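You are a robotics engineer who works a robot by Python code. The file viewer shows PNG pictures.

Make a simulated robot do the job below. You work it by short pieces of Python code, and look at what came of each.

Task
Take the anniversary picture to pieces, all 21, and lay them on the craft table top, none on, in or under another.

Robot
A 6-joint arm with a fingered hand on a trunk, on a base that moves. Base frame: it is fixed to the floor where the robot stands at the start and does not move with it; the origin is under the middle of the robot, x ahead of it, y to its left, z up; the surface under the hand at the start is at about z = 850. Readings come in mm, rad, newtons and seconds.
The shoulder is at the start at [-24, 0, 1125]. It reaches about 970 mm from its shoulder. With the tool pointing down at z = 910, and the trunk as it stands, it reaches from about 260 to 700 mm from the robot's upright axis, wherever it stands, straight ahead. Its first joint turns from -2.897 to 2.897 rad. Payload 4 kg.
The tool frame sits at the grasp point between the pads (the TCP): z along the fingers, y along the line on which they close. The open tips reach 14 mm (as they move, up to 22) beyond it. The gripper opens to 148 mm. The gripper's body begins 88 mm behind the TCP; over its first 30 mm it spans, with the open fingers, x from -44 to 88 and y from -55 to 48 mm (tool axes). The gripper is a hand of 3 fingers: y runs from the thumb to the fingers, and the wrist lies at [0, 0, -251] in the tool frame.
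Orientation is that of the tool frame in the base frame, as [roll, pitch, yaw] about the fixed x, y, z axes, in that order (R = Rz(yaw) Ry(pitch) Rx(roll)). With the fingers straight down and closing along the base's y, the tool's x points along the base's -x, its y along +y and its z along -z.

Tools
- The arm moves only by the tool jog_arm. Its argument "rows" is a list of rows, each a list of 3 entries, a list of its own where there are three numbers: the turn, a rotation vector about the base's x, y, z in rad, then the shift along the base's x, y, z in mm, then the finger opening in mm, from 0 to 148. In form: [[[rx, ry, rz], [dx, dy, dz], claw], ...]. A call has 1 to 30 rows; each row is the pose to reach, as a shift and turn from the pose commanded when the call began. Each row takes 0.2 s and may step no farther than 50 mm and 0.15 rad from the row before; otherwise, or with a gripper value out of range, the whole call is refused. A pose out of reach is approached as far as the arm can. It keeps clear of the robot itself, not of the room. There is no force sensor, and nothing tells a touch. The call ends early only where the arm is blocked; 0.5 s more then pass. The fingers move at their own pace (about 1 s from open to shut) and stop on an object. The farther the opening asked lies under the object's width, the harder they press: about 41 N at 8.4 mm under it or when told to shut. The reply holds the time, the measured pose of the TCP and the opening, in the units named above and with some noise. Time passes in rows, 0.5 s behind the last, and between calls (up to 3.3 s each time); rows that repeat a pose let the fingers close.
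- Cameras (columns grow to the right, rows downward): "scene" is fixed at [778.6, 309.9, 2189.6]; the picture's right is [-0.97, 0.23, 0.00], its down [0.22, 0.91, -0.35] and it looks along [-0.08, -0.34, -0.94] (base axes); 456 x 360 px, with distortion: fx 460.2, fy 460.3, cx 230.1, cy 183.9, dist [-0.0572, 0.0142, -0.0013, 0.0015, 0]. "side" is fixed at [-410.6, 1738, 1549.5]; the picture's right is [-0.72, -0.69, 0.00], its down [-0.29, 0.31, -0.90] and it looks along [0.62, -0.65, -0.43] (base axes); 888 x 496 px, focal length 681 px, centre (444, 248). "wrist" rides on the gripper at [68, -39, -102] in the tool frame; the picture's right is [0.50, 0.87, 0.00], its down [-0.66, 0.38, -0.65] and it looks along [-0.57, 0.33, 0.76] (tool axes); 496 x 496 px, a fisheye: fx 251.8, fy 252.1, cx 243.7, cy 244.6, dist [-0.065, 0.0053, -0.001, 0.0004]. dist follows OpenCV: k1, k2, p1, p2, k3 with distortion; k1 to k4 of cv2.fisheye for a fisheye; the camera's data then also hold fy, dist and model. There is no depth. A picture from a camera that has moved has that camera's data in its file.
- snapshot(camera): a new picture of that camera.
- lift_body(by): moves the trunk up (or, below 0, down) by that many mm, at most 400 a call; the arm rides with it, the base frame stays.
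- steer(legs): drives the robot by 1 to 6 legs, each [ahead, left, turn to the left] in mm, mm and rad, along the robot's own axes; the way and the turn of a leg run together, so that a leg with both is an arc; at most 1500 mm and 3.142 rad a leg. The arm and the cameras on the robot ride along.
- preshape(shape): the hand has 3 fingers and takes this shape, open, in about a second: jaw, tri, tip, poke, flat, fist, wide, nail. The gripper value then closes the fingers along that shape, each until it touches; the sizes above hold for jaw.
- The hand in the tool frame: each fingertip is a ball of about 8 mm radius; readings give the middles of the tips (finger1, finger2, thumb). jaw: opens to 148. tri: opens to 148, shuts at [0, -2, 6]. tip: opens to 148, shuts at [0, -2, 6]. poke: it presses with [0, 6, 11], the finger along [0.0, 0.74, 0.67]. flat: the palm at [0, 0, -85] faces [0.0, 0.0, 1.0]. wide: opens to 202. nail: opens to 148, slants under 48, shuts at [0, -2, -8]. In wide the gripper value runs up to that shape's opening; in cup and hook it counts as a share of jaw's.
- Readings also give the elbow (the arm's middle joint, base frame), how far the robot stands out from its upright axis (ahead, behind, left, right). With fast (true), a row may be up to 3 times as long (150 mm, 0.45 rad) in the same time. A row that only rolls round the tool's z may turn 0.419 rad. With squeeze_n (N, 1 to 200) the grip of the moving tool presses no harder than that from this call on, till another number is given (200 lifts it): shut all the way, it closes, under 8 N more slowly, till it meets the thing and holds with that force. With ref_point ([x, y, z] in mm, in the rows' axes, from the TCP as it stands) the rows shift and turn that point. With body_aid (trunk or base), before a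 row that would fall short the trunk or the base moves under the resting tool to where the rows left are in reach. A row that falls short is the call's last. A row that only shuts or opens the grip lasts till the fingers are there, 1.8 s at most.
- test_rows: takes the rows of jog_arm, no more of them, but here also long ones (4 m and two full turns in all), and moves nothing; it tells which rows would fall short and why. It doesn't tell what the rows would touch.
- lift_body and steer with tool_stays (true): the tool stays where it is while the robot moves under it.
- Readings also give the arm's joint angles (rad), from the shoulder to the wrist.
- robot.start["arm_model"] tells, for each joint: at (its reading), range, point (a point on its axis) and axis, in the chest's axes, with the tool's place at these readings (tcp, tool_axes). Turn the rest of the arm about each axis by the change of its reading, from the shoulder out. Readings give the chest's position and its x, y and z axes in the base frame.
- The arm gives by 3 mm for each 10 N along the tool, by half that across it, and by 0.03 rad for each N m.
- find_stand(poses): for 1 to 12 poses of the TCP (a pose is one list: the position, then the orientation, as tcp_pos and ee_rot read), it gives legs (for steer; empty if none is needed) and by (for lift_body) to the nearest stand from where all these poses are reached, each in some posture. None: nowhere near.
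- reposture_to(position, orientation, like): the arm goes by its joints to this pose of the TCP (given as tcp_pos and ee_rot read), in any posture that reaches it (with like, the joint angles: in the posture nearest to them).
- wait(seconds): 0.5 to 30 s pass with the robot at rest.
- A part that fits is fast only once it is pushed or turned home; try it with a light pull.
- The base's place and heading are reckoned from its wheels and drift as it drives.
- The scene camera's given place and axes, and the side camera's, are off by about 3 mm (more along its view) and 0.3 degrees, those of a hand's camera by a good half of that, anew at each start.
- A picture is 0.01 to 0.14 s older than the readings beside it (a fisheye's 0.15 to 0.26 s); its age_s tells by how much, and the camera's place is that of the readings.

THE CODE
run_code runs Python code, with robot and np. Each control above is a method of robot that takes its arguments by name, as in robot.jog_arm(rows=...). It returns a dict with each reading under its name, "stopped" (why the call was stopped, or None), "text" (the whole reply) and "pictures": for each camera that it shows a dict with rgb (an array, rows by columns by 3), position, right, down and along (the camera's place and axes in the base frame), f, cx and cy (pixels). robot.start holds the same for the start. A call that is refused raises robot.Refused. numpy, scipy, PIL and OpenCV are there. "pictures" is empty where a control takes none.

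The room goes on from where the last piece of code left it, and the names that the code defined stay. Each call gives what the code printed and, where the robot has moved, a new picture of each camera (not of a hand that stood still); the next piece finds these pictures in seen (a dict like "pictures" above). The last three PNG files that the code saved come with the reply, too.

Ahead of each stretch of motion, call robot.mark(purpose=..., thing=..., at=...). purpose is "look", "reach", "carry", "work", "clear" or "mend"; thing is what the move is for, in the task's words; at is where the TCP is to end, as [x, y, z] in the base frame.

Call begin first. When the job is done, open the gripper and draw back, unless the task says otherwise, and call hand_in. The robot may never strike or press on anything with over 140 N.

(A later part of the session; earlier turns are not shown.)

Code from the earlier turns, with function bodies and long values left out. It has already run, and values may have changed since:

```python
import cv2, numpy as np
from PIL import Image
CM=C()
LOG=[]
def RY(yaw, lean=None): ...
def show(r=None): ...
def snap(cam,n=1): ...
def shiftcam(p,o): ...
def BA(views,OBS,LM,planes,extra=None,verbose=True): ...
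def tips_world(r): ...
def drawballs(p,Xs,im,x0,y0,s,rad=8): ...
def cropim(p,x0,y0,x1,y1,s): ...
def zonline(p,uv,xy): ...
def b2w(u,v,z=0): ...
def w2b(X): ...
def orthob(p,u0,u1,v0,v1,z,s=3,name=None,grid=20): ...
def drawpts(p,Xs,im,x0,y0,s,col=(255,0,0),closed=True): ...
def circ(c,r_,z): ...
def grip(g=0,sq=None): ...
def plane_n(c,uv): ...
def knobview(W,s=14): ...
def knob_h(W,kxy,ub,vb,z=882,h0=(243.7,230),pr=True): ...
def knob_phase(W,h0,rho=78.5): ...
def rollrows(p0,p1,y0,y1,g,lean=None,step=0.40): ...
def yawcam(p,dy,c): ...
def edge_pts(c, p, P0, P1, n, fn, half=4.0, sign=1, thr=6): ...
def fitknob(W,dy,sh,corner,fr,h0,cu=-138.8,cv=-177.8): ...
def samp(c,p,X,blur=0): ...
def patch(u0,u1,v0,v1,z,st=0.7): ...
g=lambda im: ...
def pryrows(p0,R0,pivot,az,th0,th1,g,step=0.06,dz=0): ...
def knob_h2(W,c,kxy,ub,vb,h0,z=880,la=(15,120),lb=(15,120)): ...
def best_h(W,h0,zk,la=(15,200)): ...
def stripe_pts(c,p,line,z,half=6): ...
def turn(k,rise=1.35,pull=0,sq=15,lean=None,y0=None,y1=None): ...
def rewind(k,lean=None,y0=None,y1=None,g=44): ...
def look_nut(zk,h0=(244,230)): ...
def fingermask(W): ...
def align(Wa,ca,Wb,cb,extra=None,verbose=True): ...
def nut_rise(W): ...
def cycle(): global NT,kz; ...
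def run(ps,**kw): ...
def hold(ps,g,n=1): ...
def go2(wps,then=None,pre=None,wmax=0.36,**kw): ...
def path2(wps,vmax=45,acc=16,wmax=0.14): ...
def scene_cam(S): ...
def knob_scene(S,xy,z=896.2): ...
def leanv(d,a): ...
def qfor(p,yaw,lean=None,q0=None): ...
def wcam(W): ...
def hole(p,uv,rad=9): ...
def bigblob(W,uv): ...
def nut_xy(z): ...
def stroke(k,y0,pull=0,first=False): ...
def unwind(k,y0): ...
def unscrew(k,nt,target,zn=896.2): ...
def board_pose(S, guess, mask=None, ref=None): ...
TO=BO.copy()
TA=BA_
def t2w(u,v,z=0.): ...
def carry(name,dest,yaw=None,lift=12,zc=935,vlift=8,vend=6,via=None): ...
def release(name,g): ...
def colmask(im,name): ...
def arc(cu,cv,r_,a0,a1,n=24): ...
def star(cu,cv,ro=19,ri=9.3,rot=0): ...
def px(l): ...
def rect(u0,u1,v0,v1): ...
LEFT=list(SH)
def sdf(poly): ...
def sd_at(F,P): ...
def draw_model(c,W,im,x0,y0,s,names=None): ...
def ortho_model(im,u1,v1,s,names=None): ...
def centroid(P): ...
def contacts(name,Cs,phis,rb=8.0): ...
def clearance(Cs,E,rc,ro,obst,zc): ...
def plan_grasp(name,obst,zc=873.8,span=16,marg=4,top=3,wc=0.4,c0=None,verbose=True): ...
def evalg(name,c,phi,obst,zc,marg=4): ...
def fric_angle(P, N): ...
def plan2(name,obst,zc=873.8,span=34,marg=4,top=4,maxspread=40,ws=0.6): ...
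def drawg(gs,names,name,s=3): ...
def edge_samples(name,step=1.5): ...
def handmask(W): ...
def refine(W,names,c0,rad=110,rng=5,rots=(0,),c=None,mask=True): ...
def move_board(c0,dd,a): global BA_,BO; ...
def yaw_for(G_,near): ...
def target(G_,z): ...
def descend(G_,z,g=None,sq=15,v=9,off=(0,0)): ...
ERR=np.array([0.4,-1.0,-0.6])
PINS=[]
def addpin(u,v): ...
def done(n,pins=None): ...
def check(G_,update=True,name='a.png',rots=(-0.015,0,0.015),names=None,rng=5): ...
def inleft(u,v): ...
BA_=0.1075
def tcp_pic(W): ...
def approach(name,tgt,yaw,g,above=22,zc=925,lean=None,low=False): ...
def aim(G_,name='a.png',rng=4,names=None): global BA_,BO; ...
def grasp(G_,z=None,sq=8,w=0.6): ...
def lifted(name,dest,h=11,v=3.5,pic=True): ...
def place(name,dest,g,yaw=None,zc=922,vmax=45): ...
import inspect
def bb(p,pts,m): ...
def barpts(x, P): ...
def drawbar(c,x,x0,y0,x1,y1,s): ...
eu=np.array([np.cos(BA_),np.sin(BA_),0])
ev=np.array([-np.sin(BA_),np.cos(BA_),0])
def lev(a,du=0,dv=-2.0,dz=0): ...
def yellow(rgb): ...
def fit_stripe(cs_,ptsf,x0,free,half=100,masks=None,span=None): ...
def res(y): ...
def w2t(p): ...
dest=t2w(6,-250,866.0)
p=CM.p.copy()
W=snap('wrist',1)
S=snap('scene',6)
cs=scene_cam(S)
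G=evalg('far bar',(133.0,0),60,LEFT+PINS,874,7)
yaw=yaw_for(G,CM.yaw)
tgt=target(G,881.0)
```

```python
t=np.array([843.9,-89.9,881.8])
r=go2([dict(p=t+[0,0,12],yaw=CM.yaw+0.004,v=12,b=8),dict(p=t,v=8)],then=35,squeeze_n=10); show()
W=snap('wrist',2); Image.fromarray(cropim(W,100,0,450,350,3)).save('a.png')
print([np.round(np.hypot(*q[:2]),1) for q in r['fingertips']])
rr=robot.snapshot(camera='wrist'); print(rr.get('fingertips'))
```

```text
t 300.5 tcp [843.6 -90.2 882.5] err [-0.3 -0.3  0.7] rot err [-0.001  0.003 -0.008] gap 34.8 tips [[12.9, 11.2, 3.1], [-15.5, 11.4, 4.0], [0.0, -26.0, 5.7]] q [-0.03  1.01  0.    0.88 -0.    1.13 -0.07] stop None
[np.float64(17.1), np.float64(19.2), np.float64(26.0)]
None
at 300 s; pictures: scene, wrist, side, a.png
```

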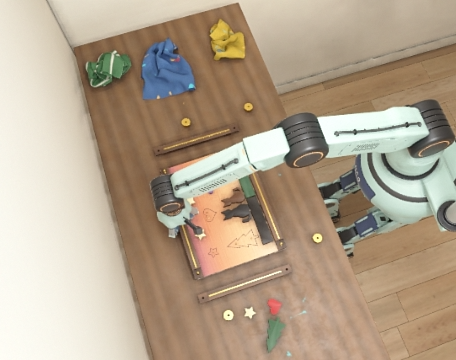

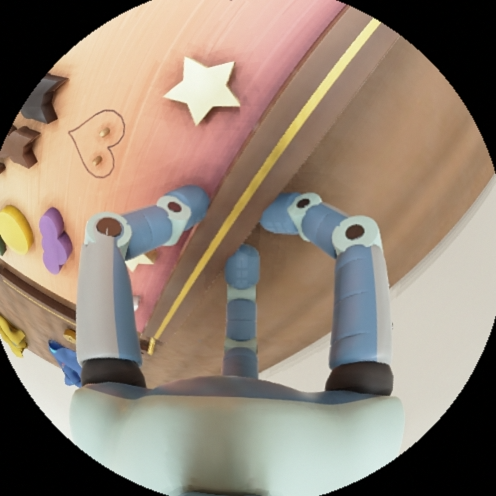

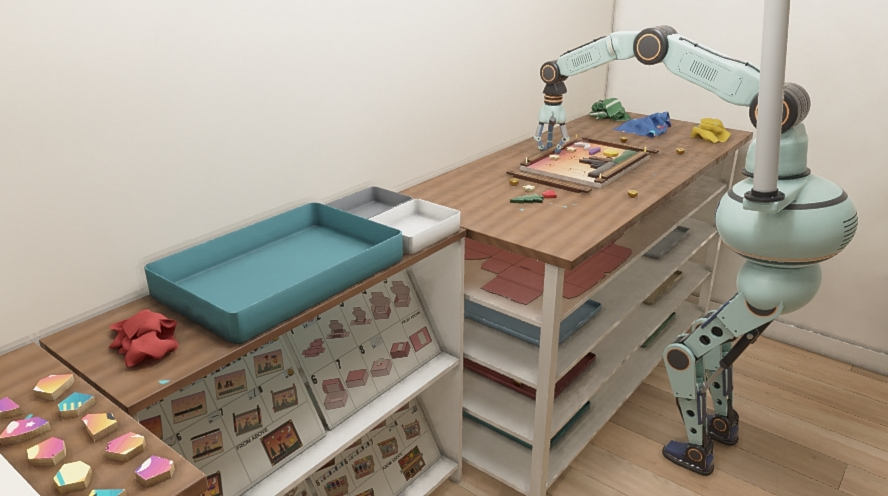

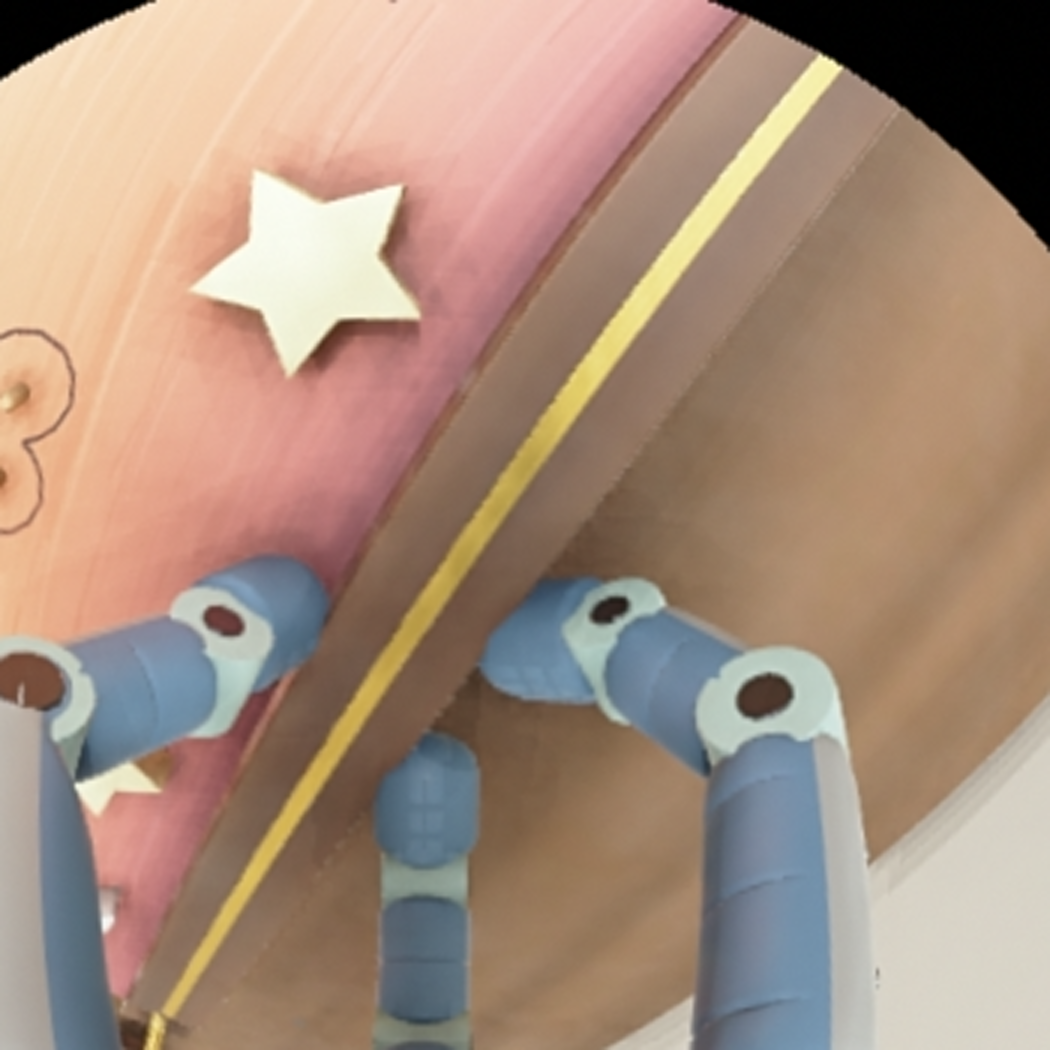

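```python
dest=t2w(-255+6.5,400,865.8)
robot.mark(purpose='carry',thing='far frame bar',at=[float(a) for a in dest])
D0=snap('side',6)
r=go2([dict(p=CM.p+[0,0,13],v=2.5)]); show()
W=snap('wrist',2); Image.fromarray(cropim(W,100,0,450,400,2.5)).save('a.png')
D=snap('side',6)
Image.fromarray(np.vstack([cropim(D0,505,115,605,185,10),cropim(D,505,115,605,185,10)])).save('b.png')
```

```text
t 302.2 tcp [844.3 -90.5 894.5] err [ 0.4 -0.6 -0.3] rot err [-0.     0.004  0.001] gap 34.2 tips [[19.7, 11.4, 6.2], [-20.8, 12.0, 5.9], [0.1, -25.0, 4.7]] q [-0.03  0.99  0.    0.88 -0.    1.15 -0.08] stop None
at 302 s; pictures: scene, wrist, side, a.png, b.png
```

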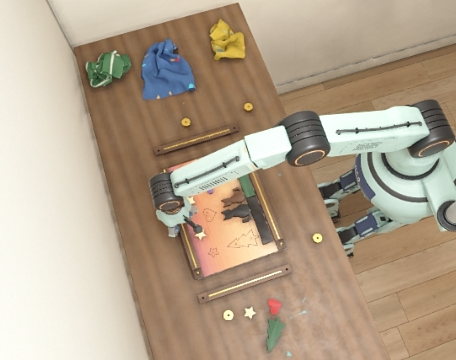

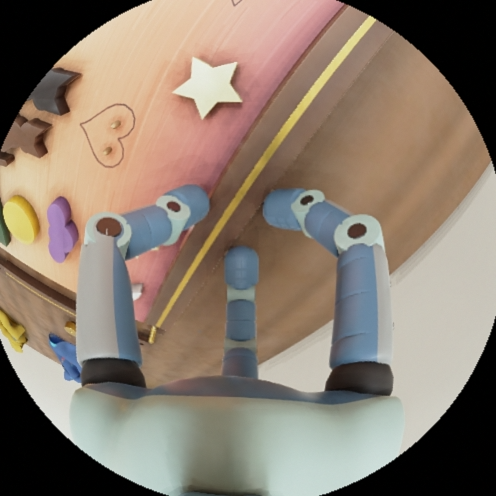

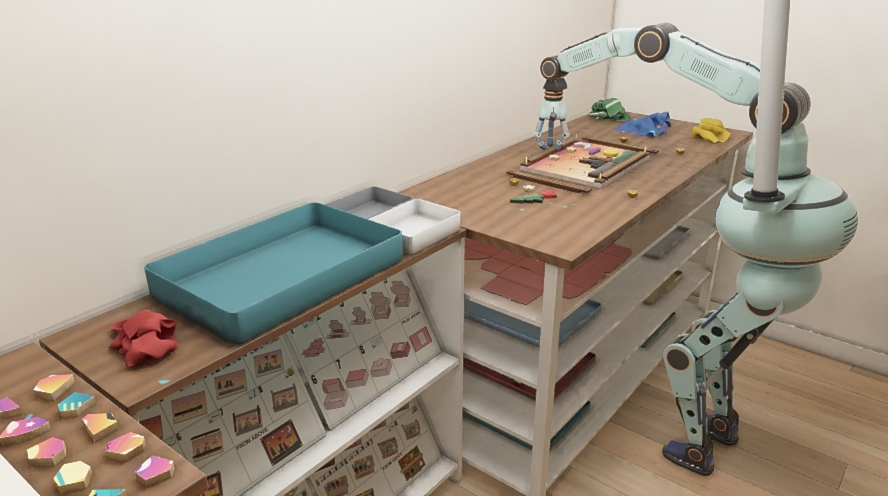

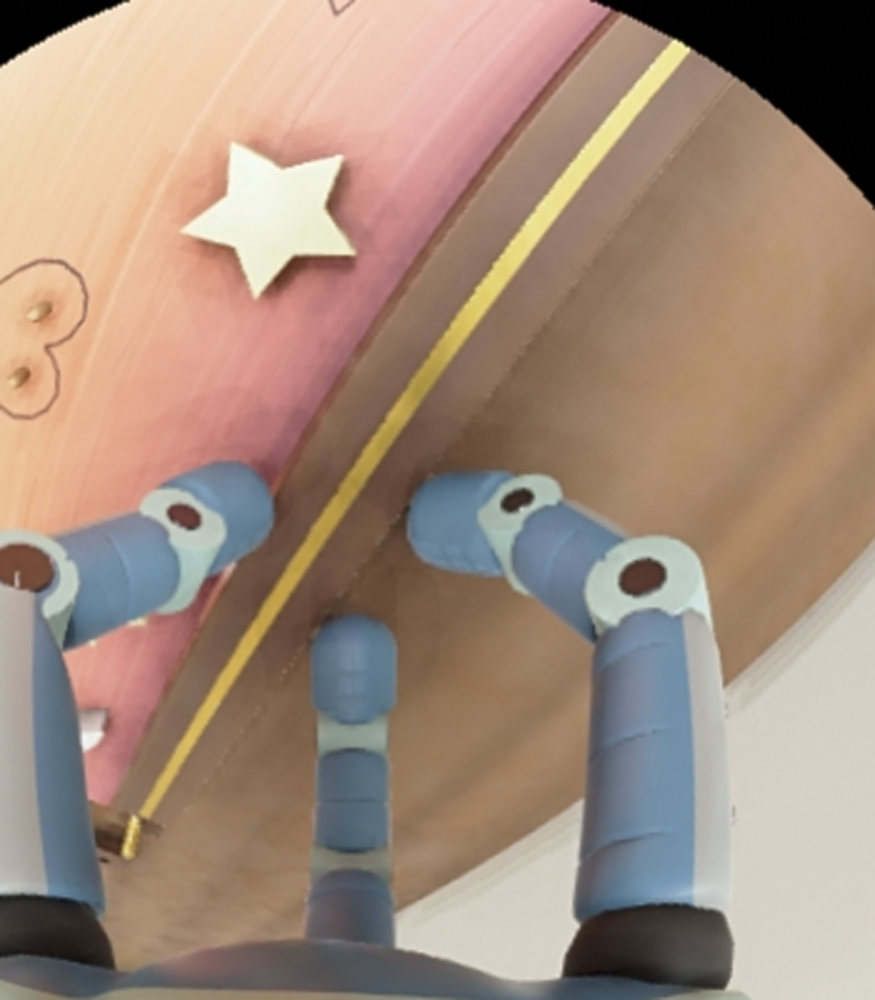

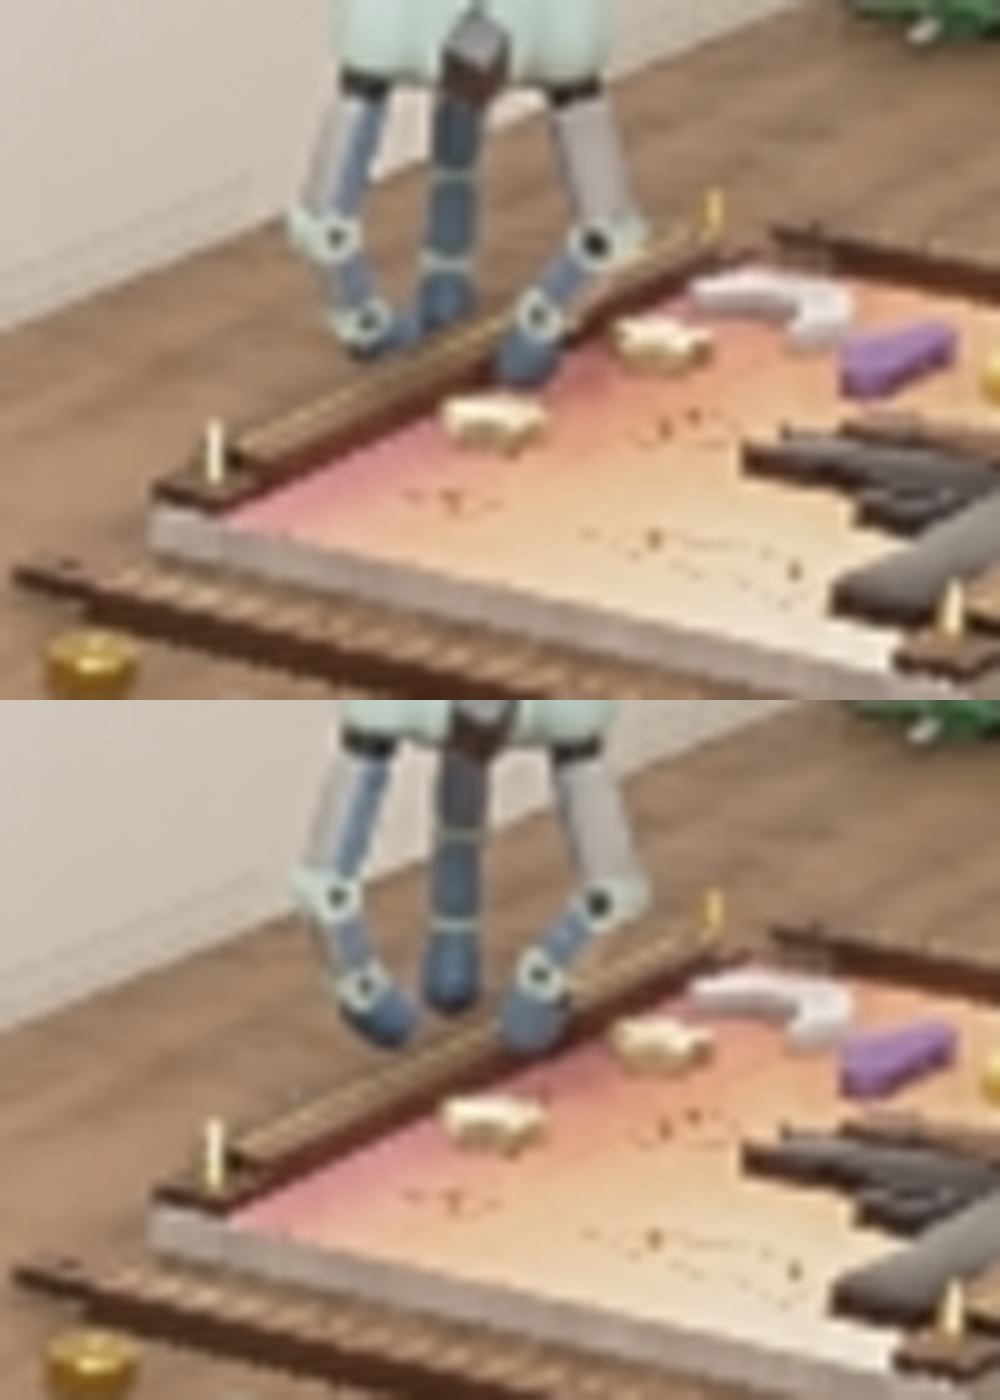

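```python
for i,L in enumerate(LOG[-45:-14]):
    Rm=L[1]*RY(0).inv(); rv=Rm.as_euler('xyz')
    print(i,w2b(L[0]+ERR).round(1),round(L[0][2],1),np.round(rv,3),np.round(np.array(L[2])-L[0],1))
```

```text
0 [ 14.7 172. ] 908.7 [0.    0.    0.108] [ 1.   0.2 -0.9]
1 [ 15.7 172. ] 882.7 [0.  0.  0.1] [ 0.9 -0.2 -0.6]
2 [ 15.7 172. ] 908.7 [0.  0.  0.1] [ 0.9  0.1 -1.6]
3 [ 22.7 171.6] 880.3 [0.  0.  0.1] [ 1.6 -0.8  1.8]
4 [ 22.7 171.6] 880.3 [0.  0.  0.1] [ 1.5 -0.4  2.1]
5 [ 22.7 171.6] 891.3 [0.  0.  0.1] [ 1.5 -0.5  0.1]
6 [ 22. 171.] 883.1 [0.  0.  0.1] [-1.7 -0.1 -0.6]
7 [ 22. 171.] 883.1 [0.  0.  0.1] [-1.7  0.  -0.3]
8 [ 22. 171.] 883.1 [0.  0.  0.1] [-1.6  0.2 -0.3]
9 [ 22. 171.] 897.1 [0.  0.  0.1] [ 1.2 -2.7 -0.9]
10 [ 22. 171.] 921.1 [0.  0.  0.1] [ 0.9 -1.4 -1.1]
11 [ 31.8 243.3] 866.9 [0.  0.  0.1] [ 0.7 -1.6 -0.9]
12 [ 31.8 243.3] 866.9 [0.  0.  0.1] [ 0.7 -1.3 -0.5]
13 [ 61.4 121.4] 907.0 [ 0.     0.    -0.005] [-0.1 -2.  -0.3]
14 [ 61.5 122.6] 882.9 [0.    0.    0.003] [ 1.  -1.5 -1.3]
15 [ 61.5 122.6] 892.9 [0.    0.    0.003] [ 0.1 -0.7 -0.3]
16 [ 23.6 317.6] 889.0 [0.    0.    0.003] [-0.   0.   0.3]
17 [ 23.6 317.6] 866.4 [0.    0.    0.003] [2.4 0.5 0.1]
18 [ 23.6 317.6] 866.4 [0.    0.    0.003] [2.3 0.4 0.5]
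19 [81.2 60.4] 906.9 [0.    0.    0.003] [ 0.7 -1.6 -0.1]
20 [39.   8.5] 906.9 [ 0.     0.    -0.416] [ 1.4 -2.2  0.2]
21 [37.8  4.3] 882.9 [ 0.     0.    -0.416] [-0.9 -1.8 -0.9]
22 [39.   5.9] 882.9 [ 0.     0.    -0.416] [-0.9 -1.9  0.3]
23 [39.   5.9] 893.9 [ 0.     0.    -0.416] [ 1.3 -1.  -0.8]
24 [-50.4 319.4] 866.4 [ 0.     0.    -0.416] [ 0.8 -2.4  0. ]
25 [-50.4 319.4] 866.4 [ 0.     0.    -0.416] [ 0.8 -2.3  0. ]
26 [ -5.5 118.7] 904.9 [ 0.     0.    -0.416] [ 1.7 -0.9 -0.8]
27 [ -6.8 117.4] 882.9 [ 0.     0.    -0.416] [ 0.3 -1.2 -1. ]
28 [ -6.8 117.4] 893.9 [ 0.     0.    -0.416] [ 0.7 -0.1 -0.2]
29 [ -6.2 408.3] 866.4 [0.   0.   0.55] [ 1.  -1.4 -0.2]
30 [ -6.2 408.3] 866.4 [0.   0.   0.55] [ 0.9 -1.5  0.3]
at 302 s; pictures: none, as the robot has not moved
```

```python
t=np.array([843.9,-89.9,879.5])+eu*1.0
robot.mark(purpose='mend',thing='far frame bar',at=[float(a) for a in t])
l=0.14*ev
ps=[(CM.p+[0,0,0.5]+eu*0.3,RY(CM.yaw,l*0.25),54,CM.yaw,l*0.25),(CM.p+[0,0,-1]+eu*0.6,RY(CM.yaw,l*0.6),54,CM.yaw,l*0.6),(t+[0,0,9],RY(CM.yaw,l*0.9),54,CM.yaw,l*0.9),(t+[0,0,3],RY(CM.yaw,l),54,CM.yaw,l),(t,RY(CM.yaw,l),54,CM.yaw,l)]
r=run(hold(ps,0),squeeze_n=6); show()
W=snap('wrist',2); Image.fromarray(cropim(W,100,0,450,400,2.5)).save('a.png')
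D0=snap('side',6); Image.fromarray(cropim(D0,505,115,605,185,10)).save('b.png')
```

```text
t 304.8 tcp [846.6 -90.1 880.1] err [ 1.7 -0.3  0.6] rot err [ 0.002 -0.001  0.002] gap 33.8 tips [[16.8, 11.4, 7.6], [-21.4, 12.6, 5.7], [0.8, -29.2, 6.1]] q [-0.03  1.22  0.    0.45 -0.01  1.48 -0.08] stop None
at 305 s; pictures: scene, wrist, side, a.png, b.png
```

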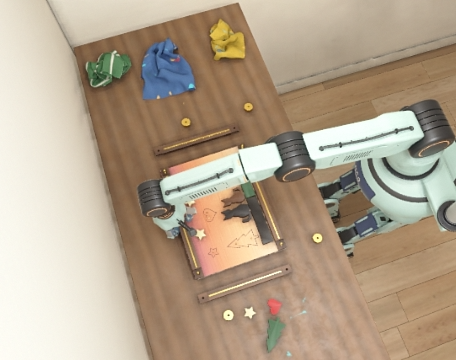

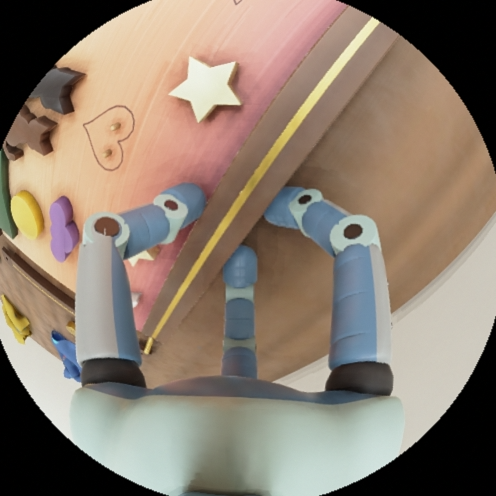

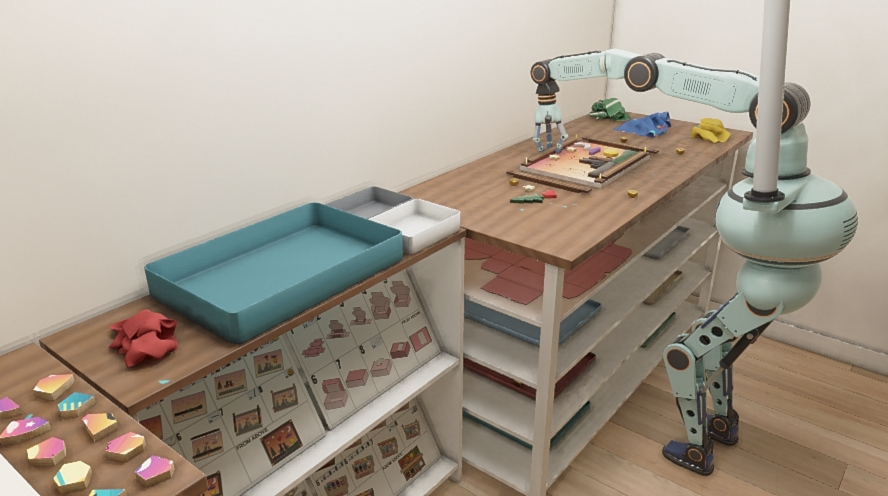

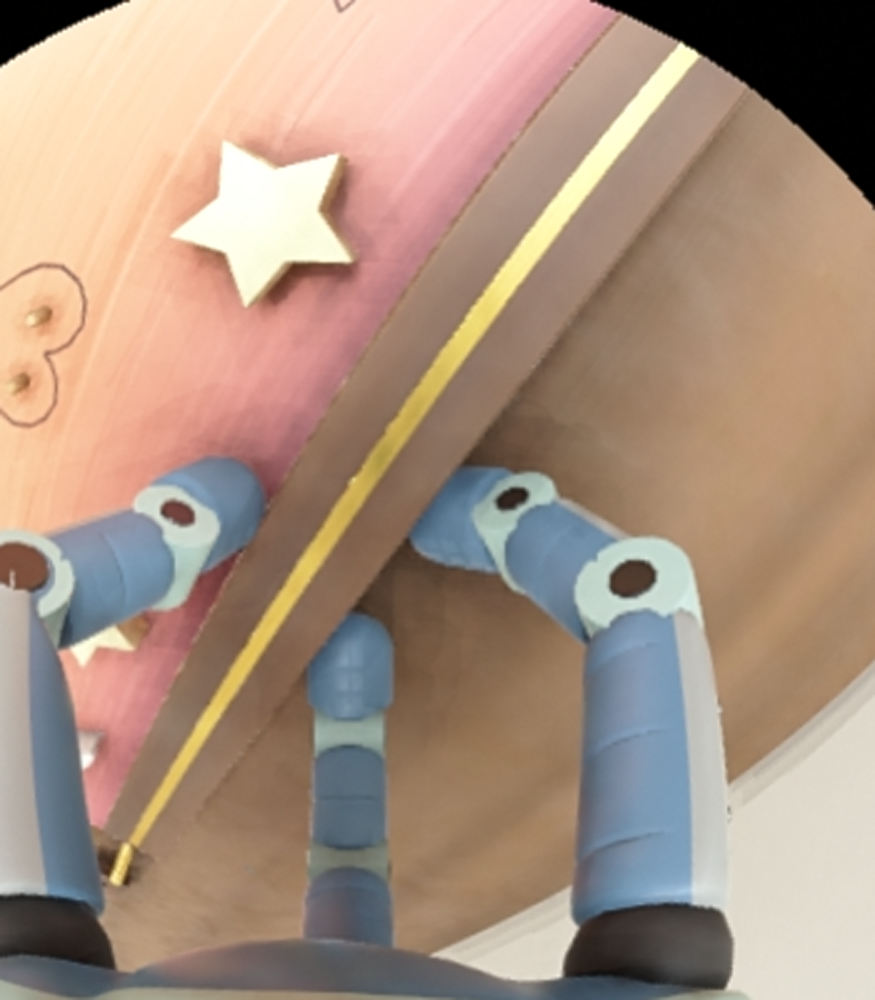

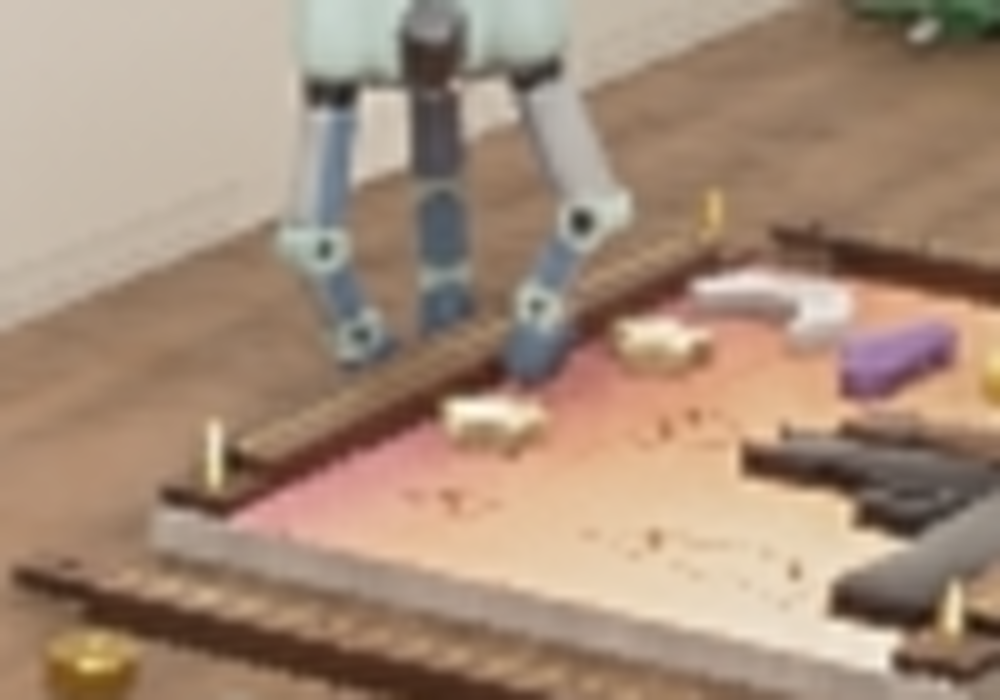

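```python
robot.mark(purpose='carry',thing='far frame bar',at=[float(a) for a in dest])
r=go2([dict(p=CM.p+[0,0,8]+eu*0.5,v=2.0)]); show()
W=snap('wrist',2); Image.fromarray(cropim(W,100,0,450,400,2.5)).save('a.png')
D=snap('side',6)
Image.fromarray(np.vstack([cropim(D0,505,115,605,185,10),cropim(D,505,115,605,185,10)])).save('b.png')
```

```text
t 306.3 tcp [846.6 -90.5 886. ] err [ 1.2 -0.8 -1.5] rot err [ 0.002 -0.001  0.002] gap 26.4 tips [[4.5, 8.6, 6.4], [-15.3, 8.9, 4.0], [0.8, -29.2, 6.1]] q [-0.03  1.22  0.    0.44 -0.01  1.49 -0.08] stop None
at 306 s; pictures: scene, wrist, side, a.png, b.png
```

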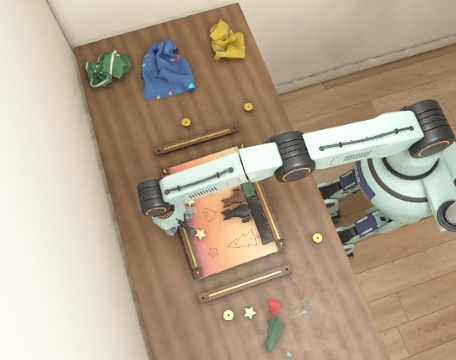

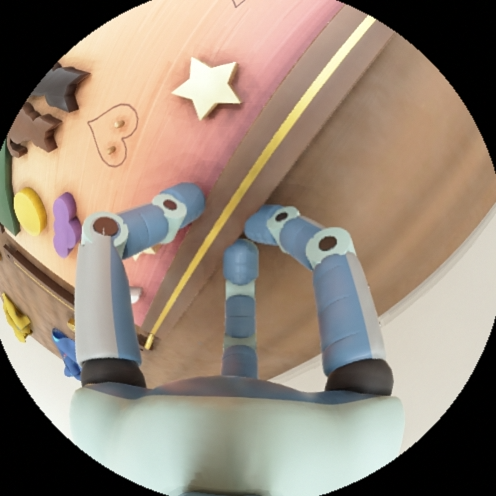

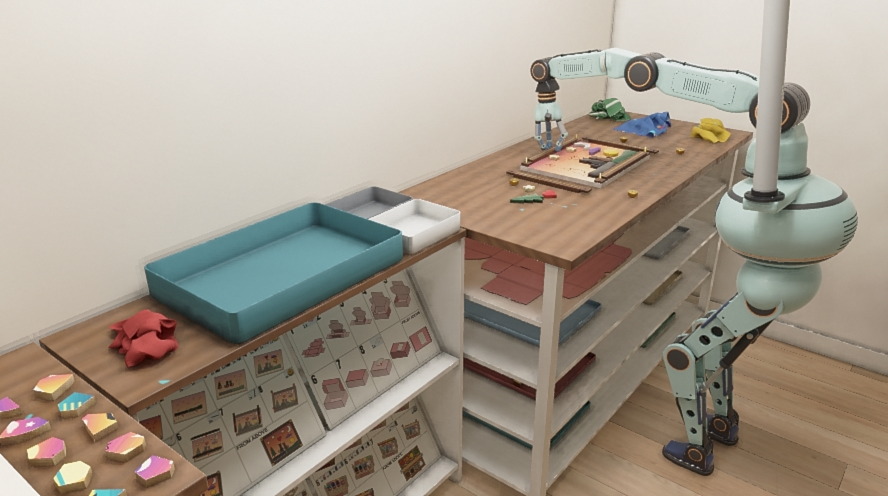

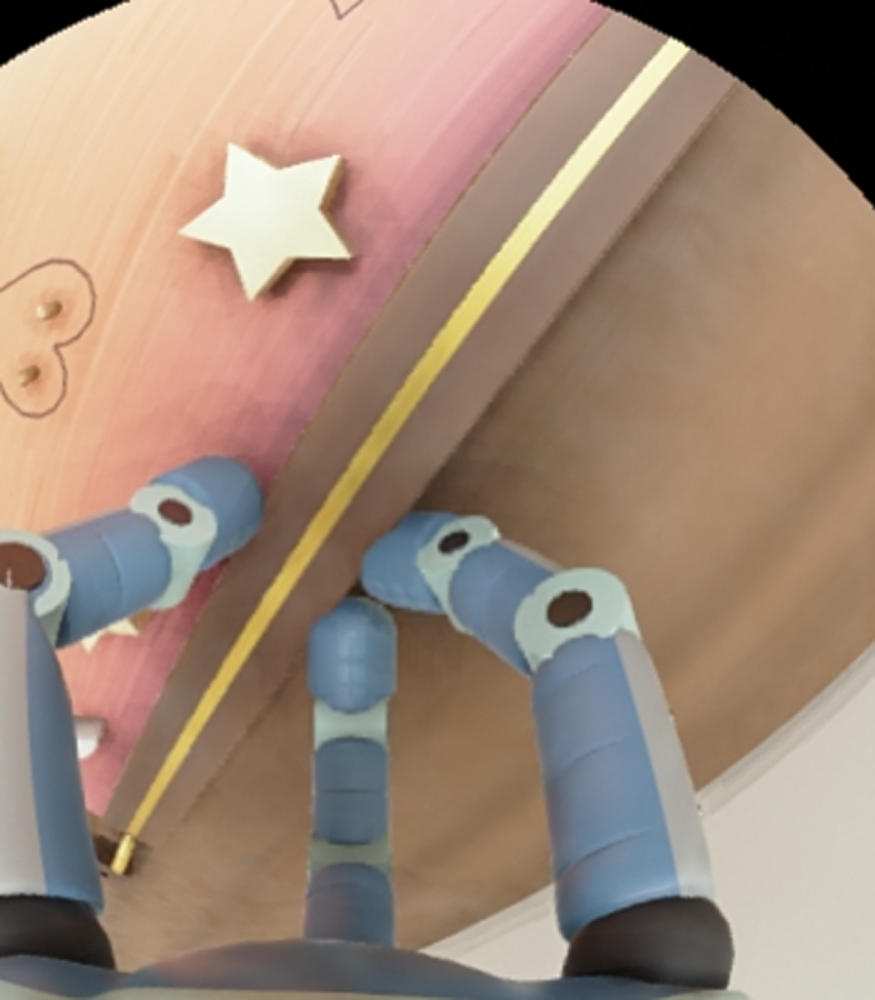

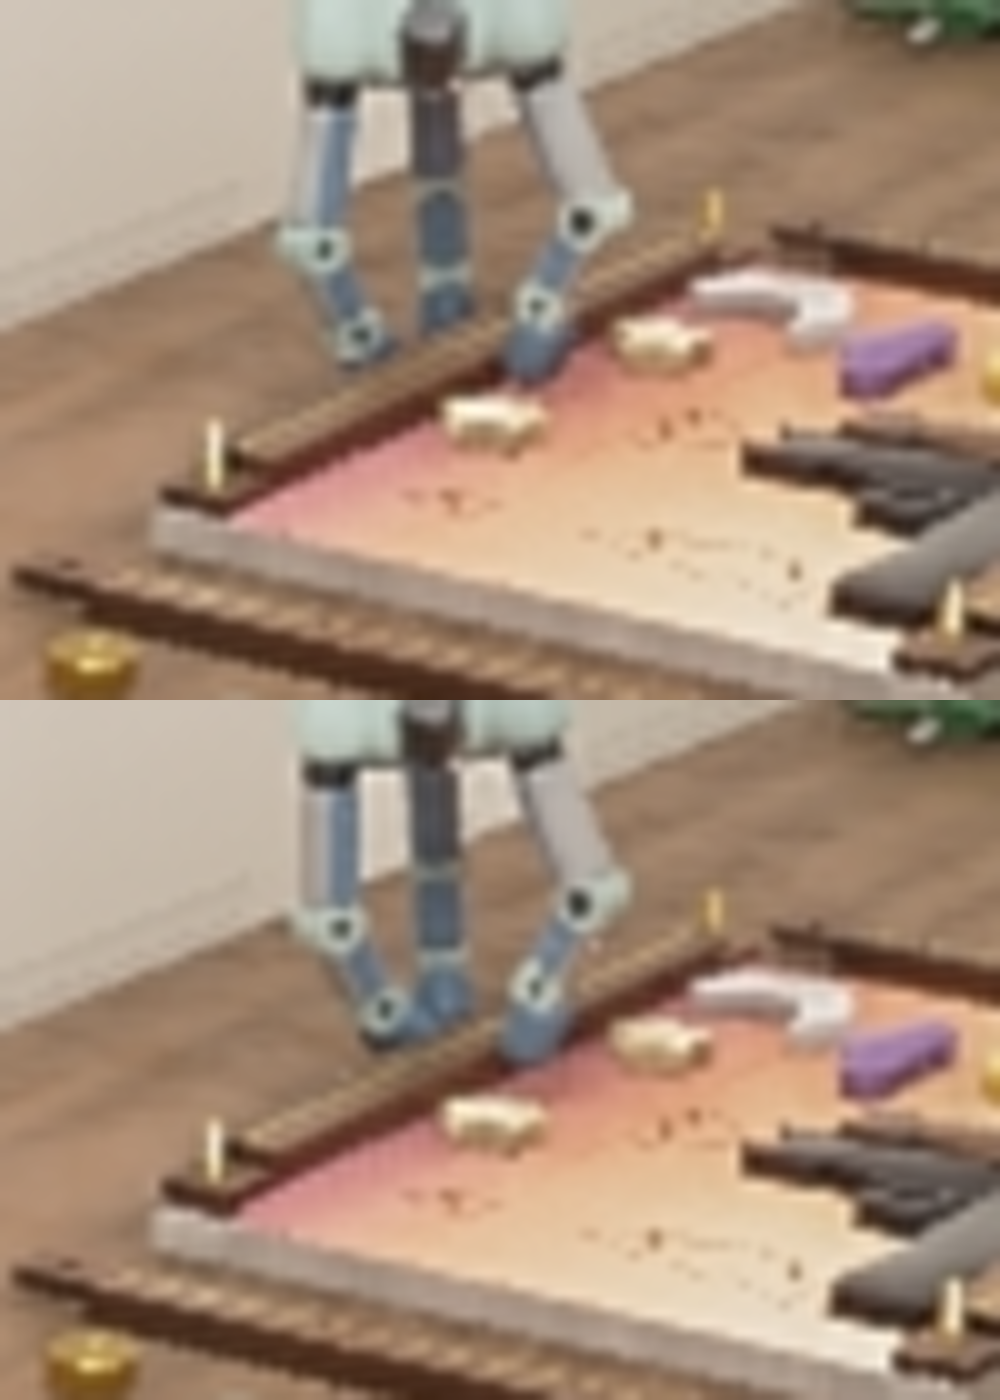

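```python
t=np.array([843.6,-89.9,882.6])
robot.mark(purpose='mend',thing='far frame bar',at=[float(a) for a in t])
p=CM.p.copy(); l=CM.lean.copy()
ps=[(p+[0,0,-2.5],RY(CM.yaw,l*0.95),52,CM.yaw,l*0.95)]
for f in (0.7,0.4,0.15,0): ps.append((t+f*(p+[0,0,-2.5]-t),RY(CM.yaw,l*f),52,CM.yaw,l*f))
r=run(hold(ps,0,3),squeeze_n=3.5); show()
W=snap('wrist',2); Image.fromarray(cropim(W,100,0,450,400,2.5)).save('a.png')
D0=snap('side',6); Image.fromarray(cropim(D0,505,115,605,185,10)).save('b.png')
```

```text
t 309.2 tcp [844.6 -90.  882.4] err [ 1.  -0.1 -0.2] rot err [ 0.002  0.001 -0.001] gap 31.2 tips [[15.9, 11.1, 7.5], [-22.8, 14.4, 6.0], [0.2, -28.0, 6.2]] q [-0.03  1.    0.    0.88 -0.    1.12 -0.08] stop None
at 309 s; pictures: scene, wrist, side, a.png, b.png
```

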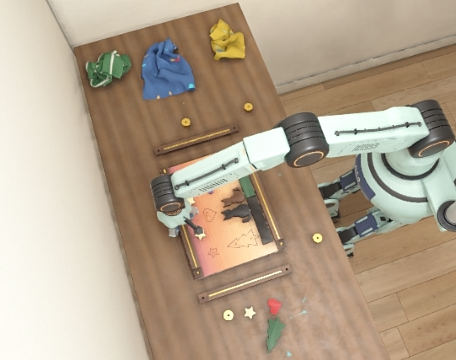

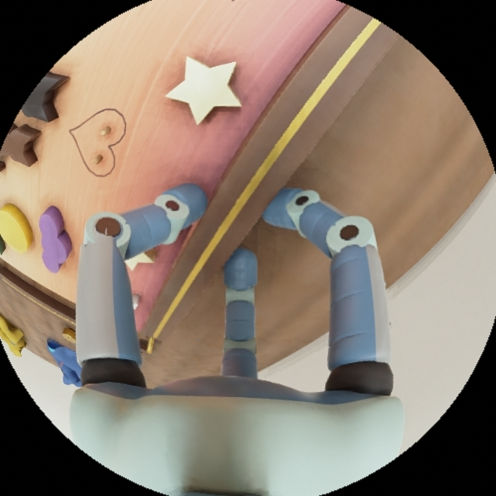

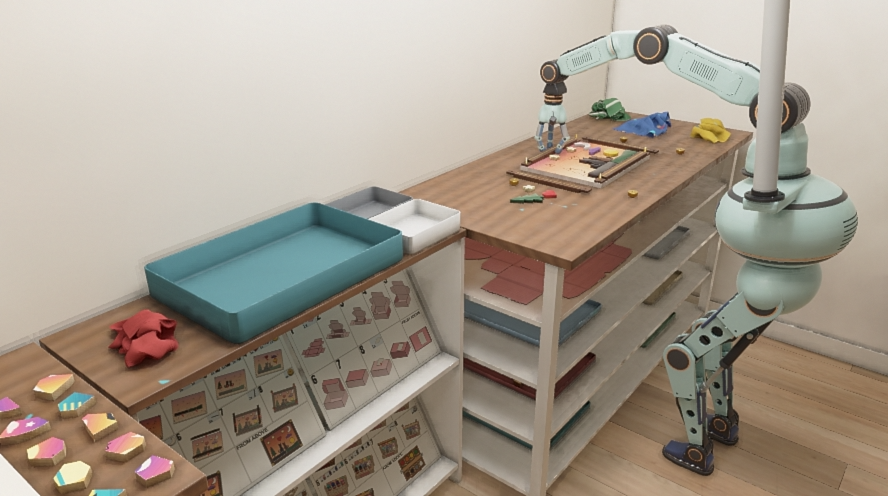

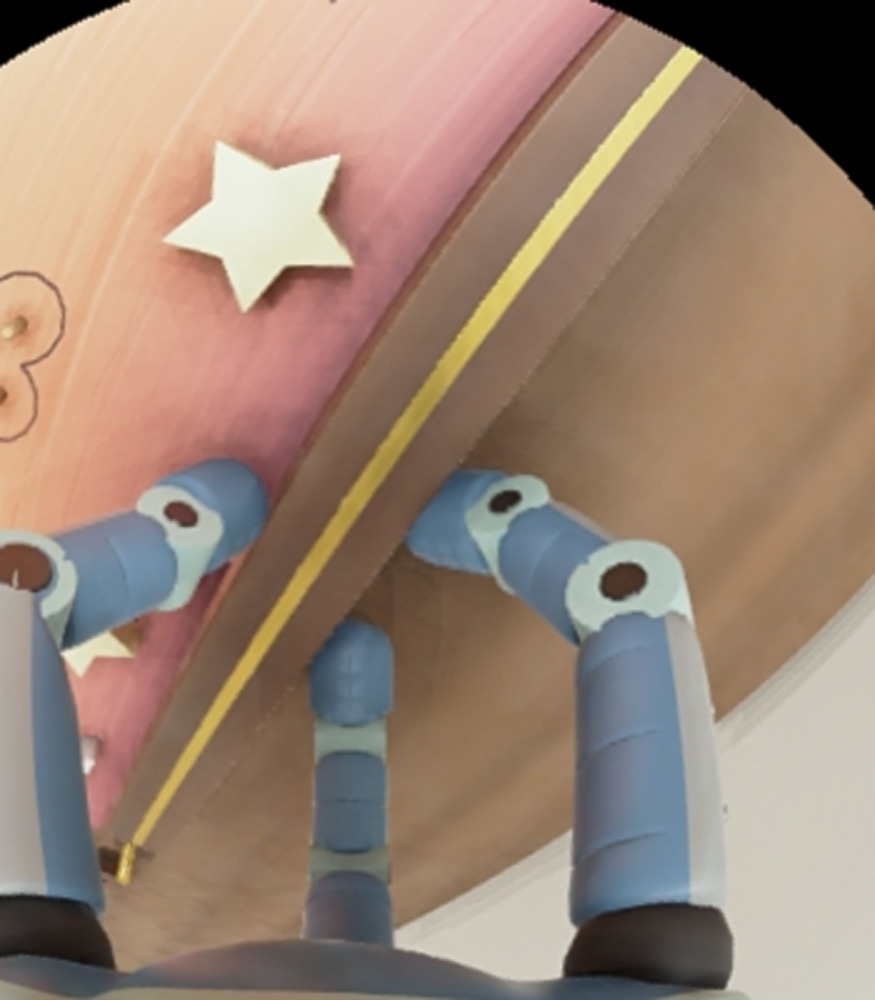

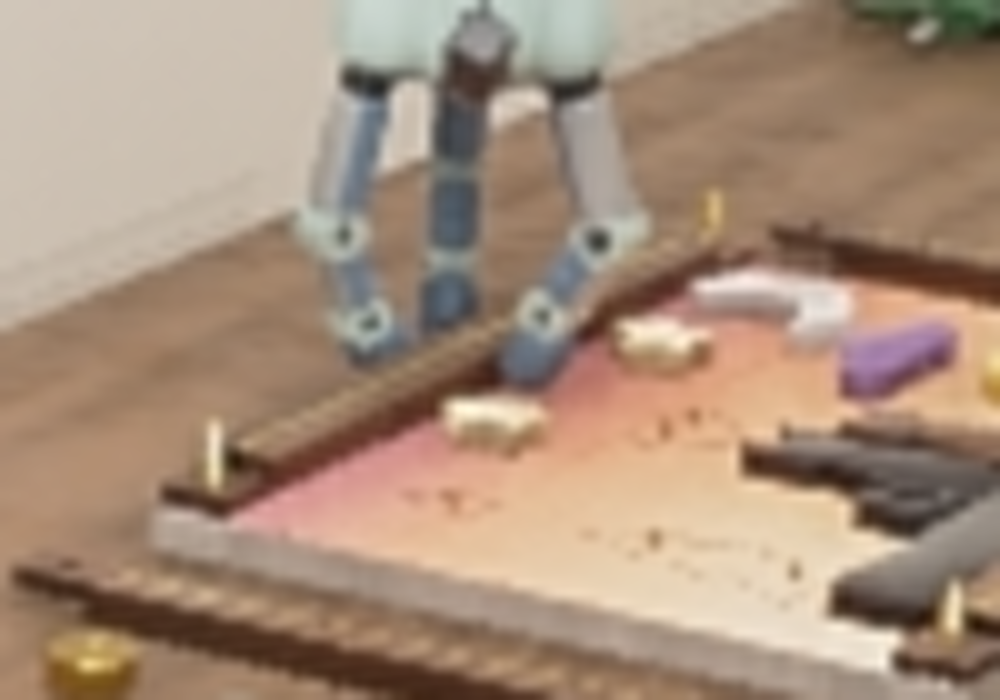

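```python
robot.mark(purpose='carry',thing='far frame bar',at=[float(a) for a in dest])
p=CM.p.copy(); Rm=CM.R
ps=[(p+eu*a+[0,0,b],Rm,0,CM.yaw,CM.lean) for a,b in [(1.3,0.3),(2.0,1.2),(2.0,3),(2.0,5),(2.0,7.5),(2.0,10)]]
r=run(ps); show()
W=snap('wrist',2); Image.fromarray(cropim(W,100,0,450,400,2.5)).save('a.png')
D=snap('side',6)
Image.fromarray(np.vstack([cropim(D0,505,115,605,185,10),cropim(D,505,115,605,185,10)])).save('b.png')
```

```text
t 310.7 tcp [845.5 -90.9 891.5] err [-0.1 -1.2 -1.1] rot err [0.002 0.001 0.001] gap 26.0 tips [[5.1, 9.0, 7.8], [-17.4, 9.9, 5.4], [0.4, -29.4, 7.6]] q [-0.03  1.    0.    0.87 -0.    1.14 -0.08] stop None
at 311 s; pictures: scene, wrist, side, a.png, b.png
```

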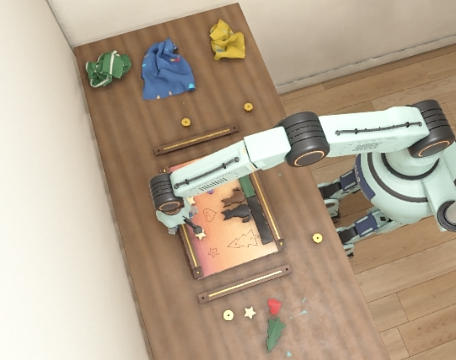

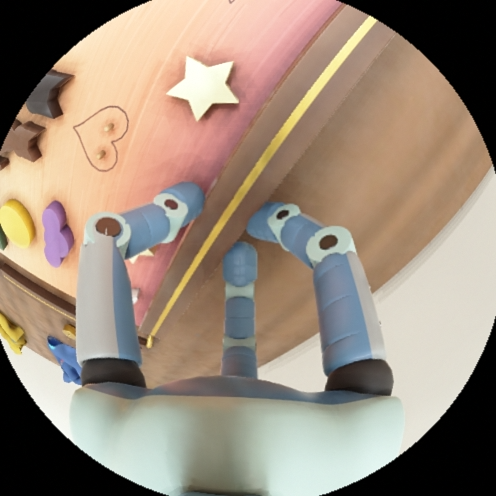

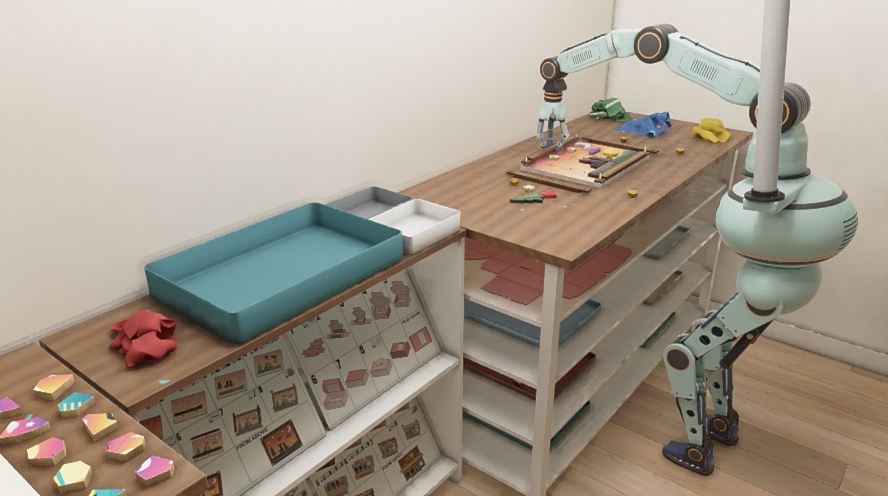

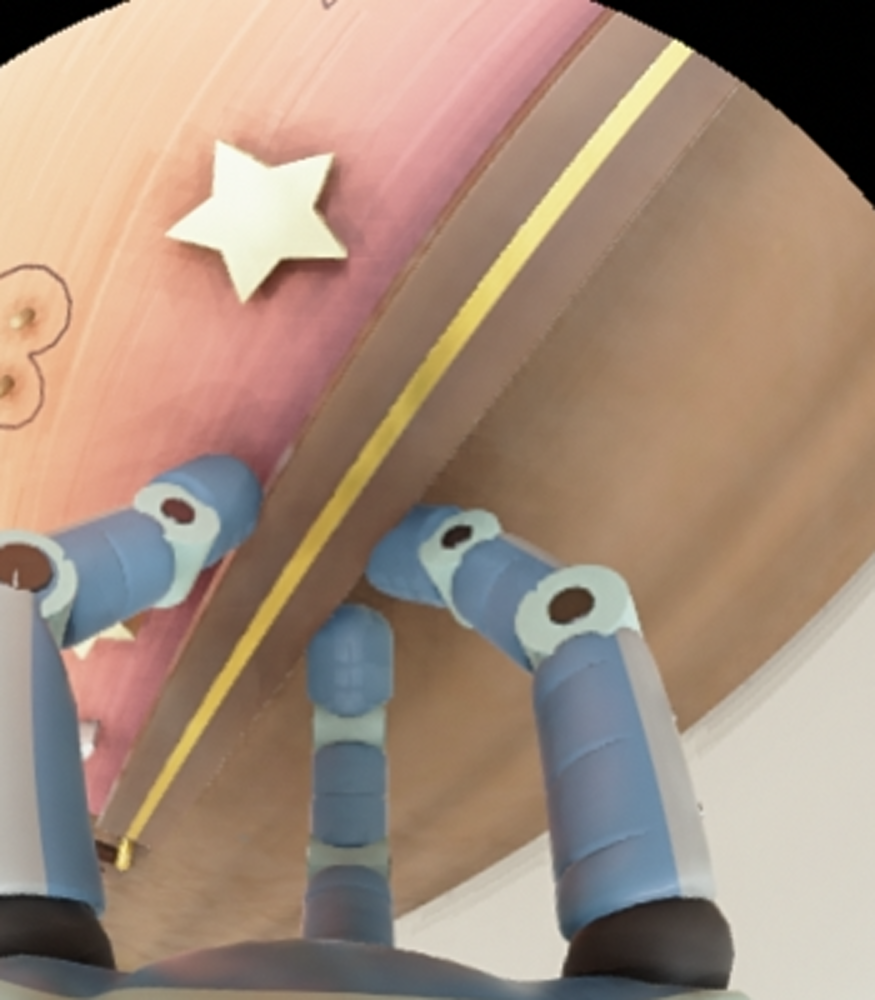

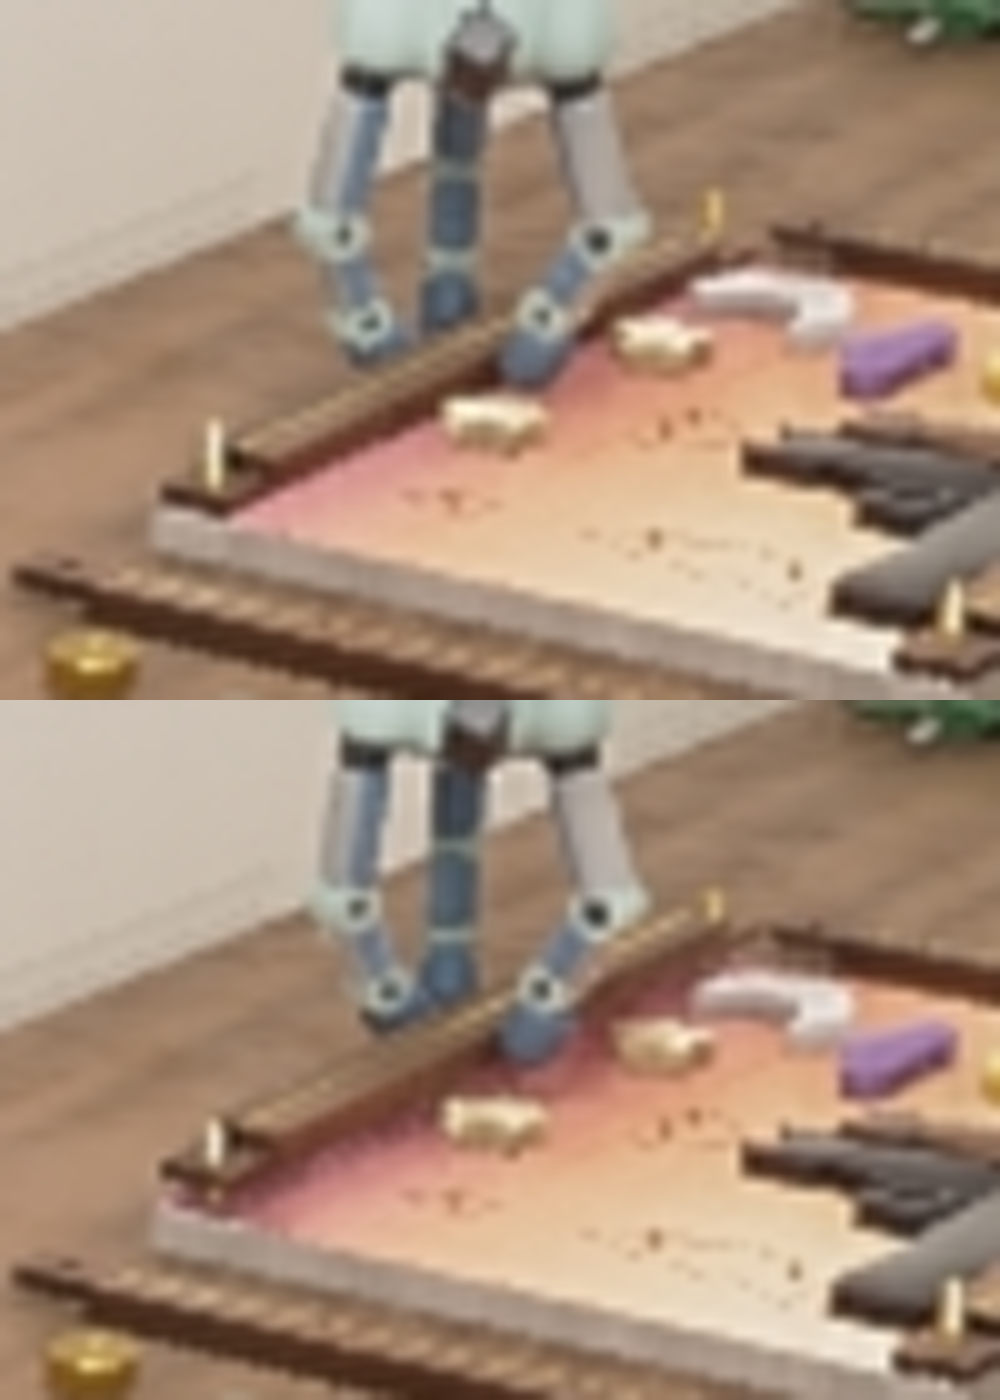

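```python
p=CM.p.copy(); Rm=CM.R
ps=[(p+eu*a+[0,0,b],Rm,0,CM.yaw,CM.lean) for a,b in [(0.6,1.5),(0.8,4),(0.8,7),(0.8,10),(0.8,13),(0.8,15)]]
r=run(ps); show()
W=snap('wrist',2); Image.fromarray(cropim(W,100,0,450,400,2.5)).save('a.png')
D1=D; D=snap('side',6)
Image.fromarray(np.vstack([cropim(D1,505,115,605,185,10),cropim(D,505,115,605,185,10)])).save('b.png')
```

```text
t 312.2 tcp [846.9 -90.2 906. ] err [ 0.5 -0.6 -1.6] rot err [-0.     0.002 -0.001] gap 26.0 tips [[6.3, 9.2, 6.0], [-17.1, 10.4, 4.3], [0.4, -29.4, 7.6]] q [-0.03  0.98  0.    0.86 -0.    1.17 -0.08] stop None
at 312 s; pictures: scene, wrist, side, a.png, b.png
```

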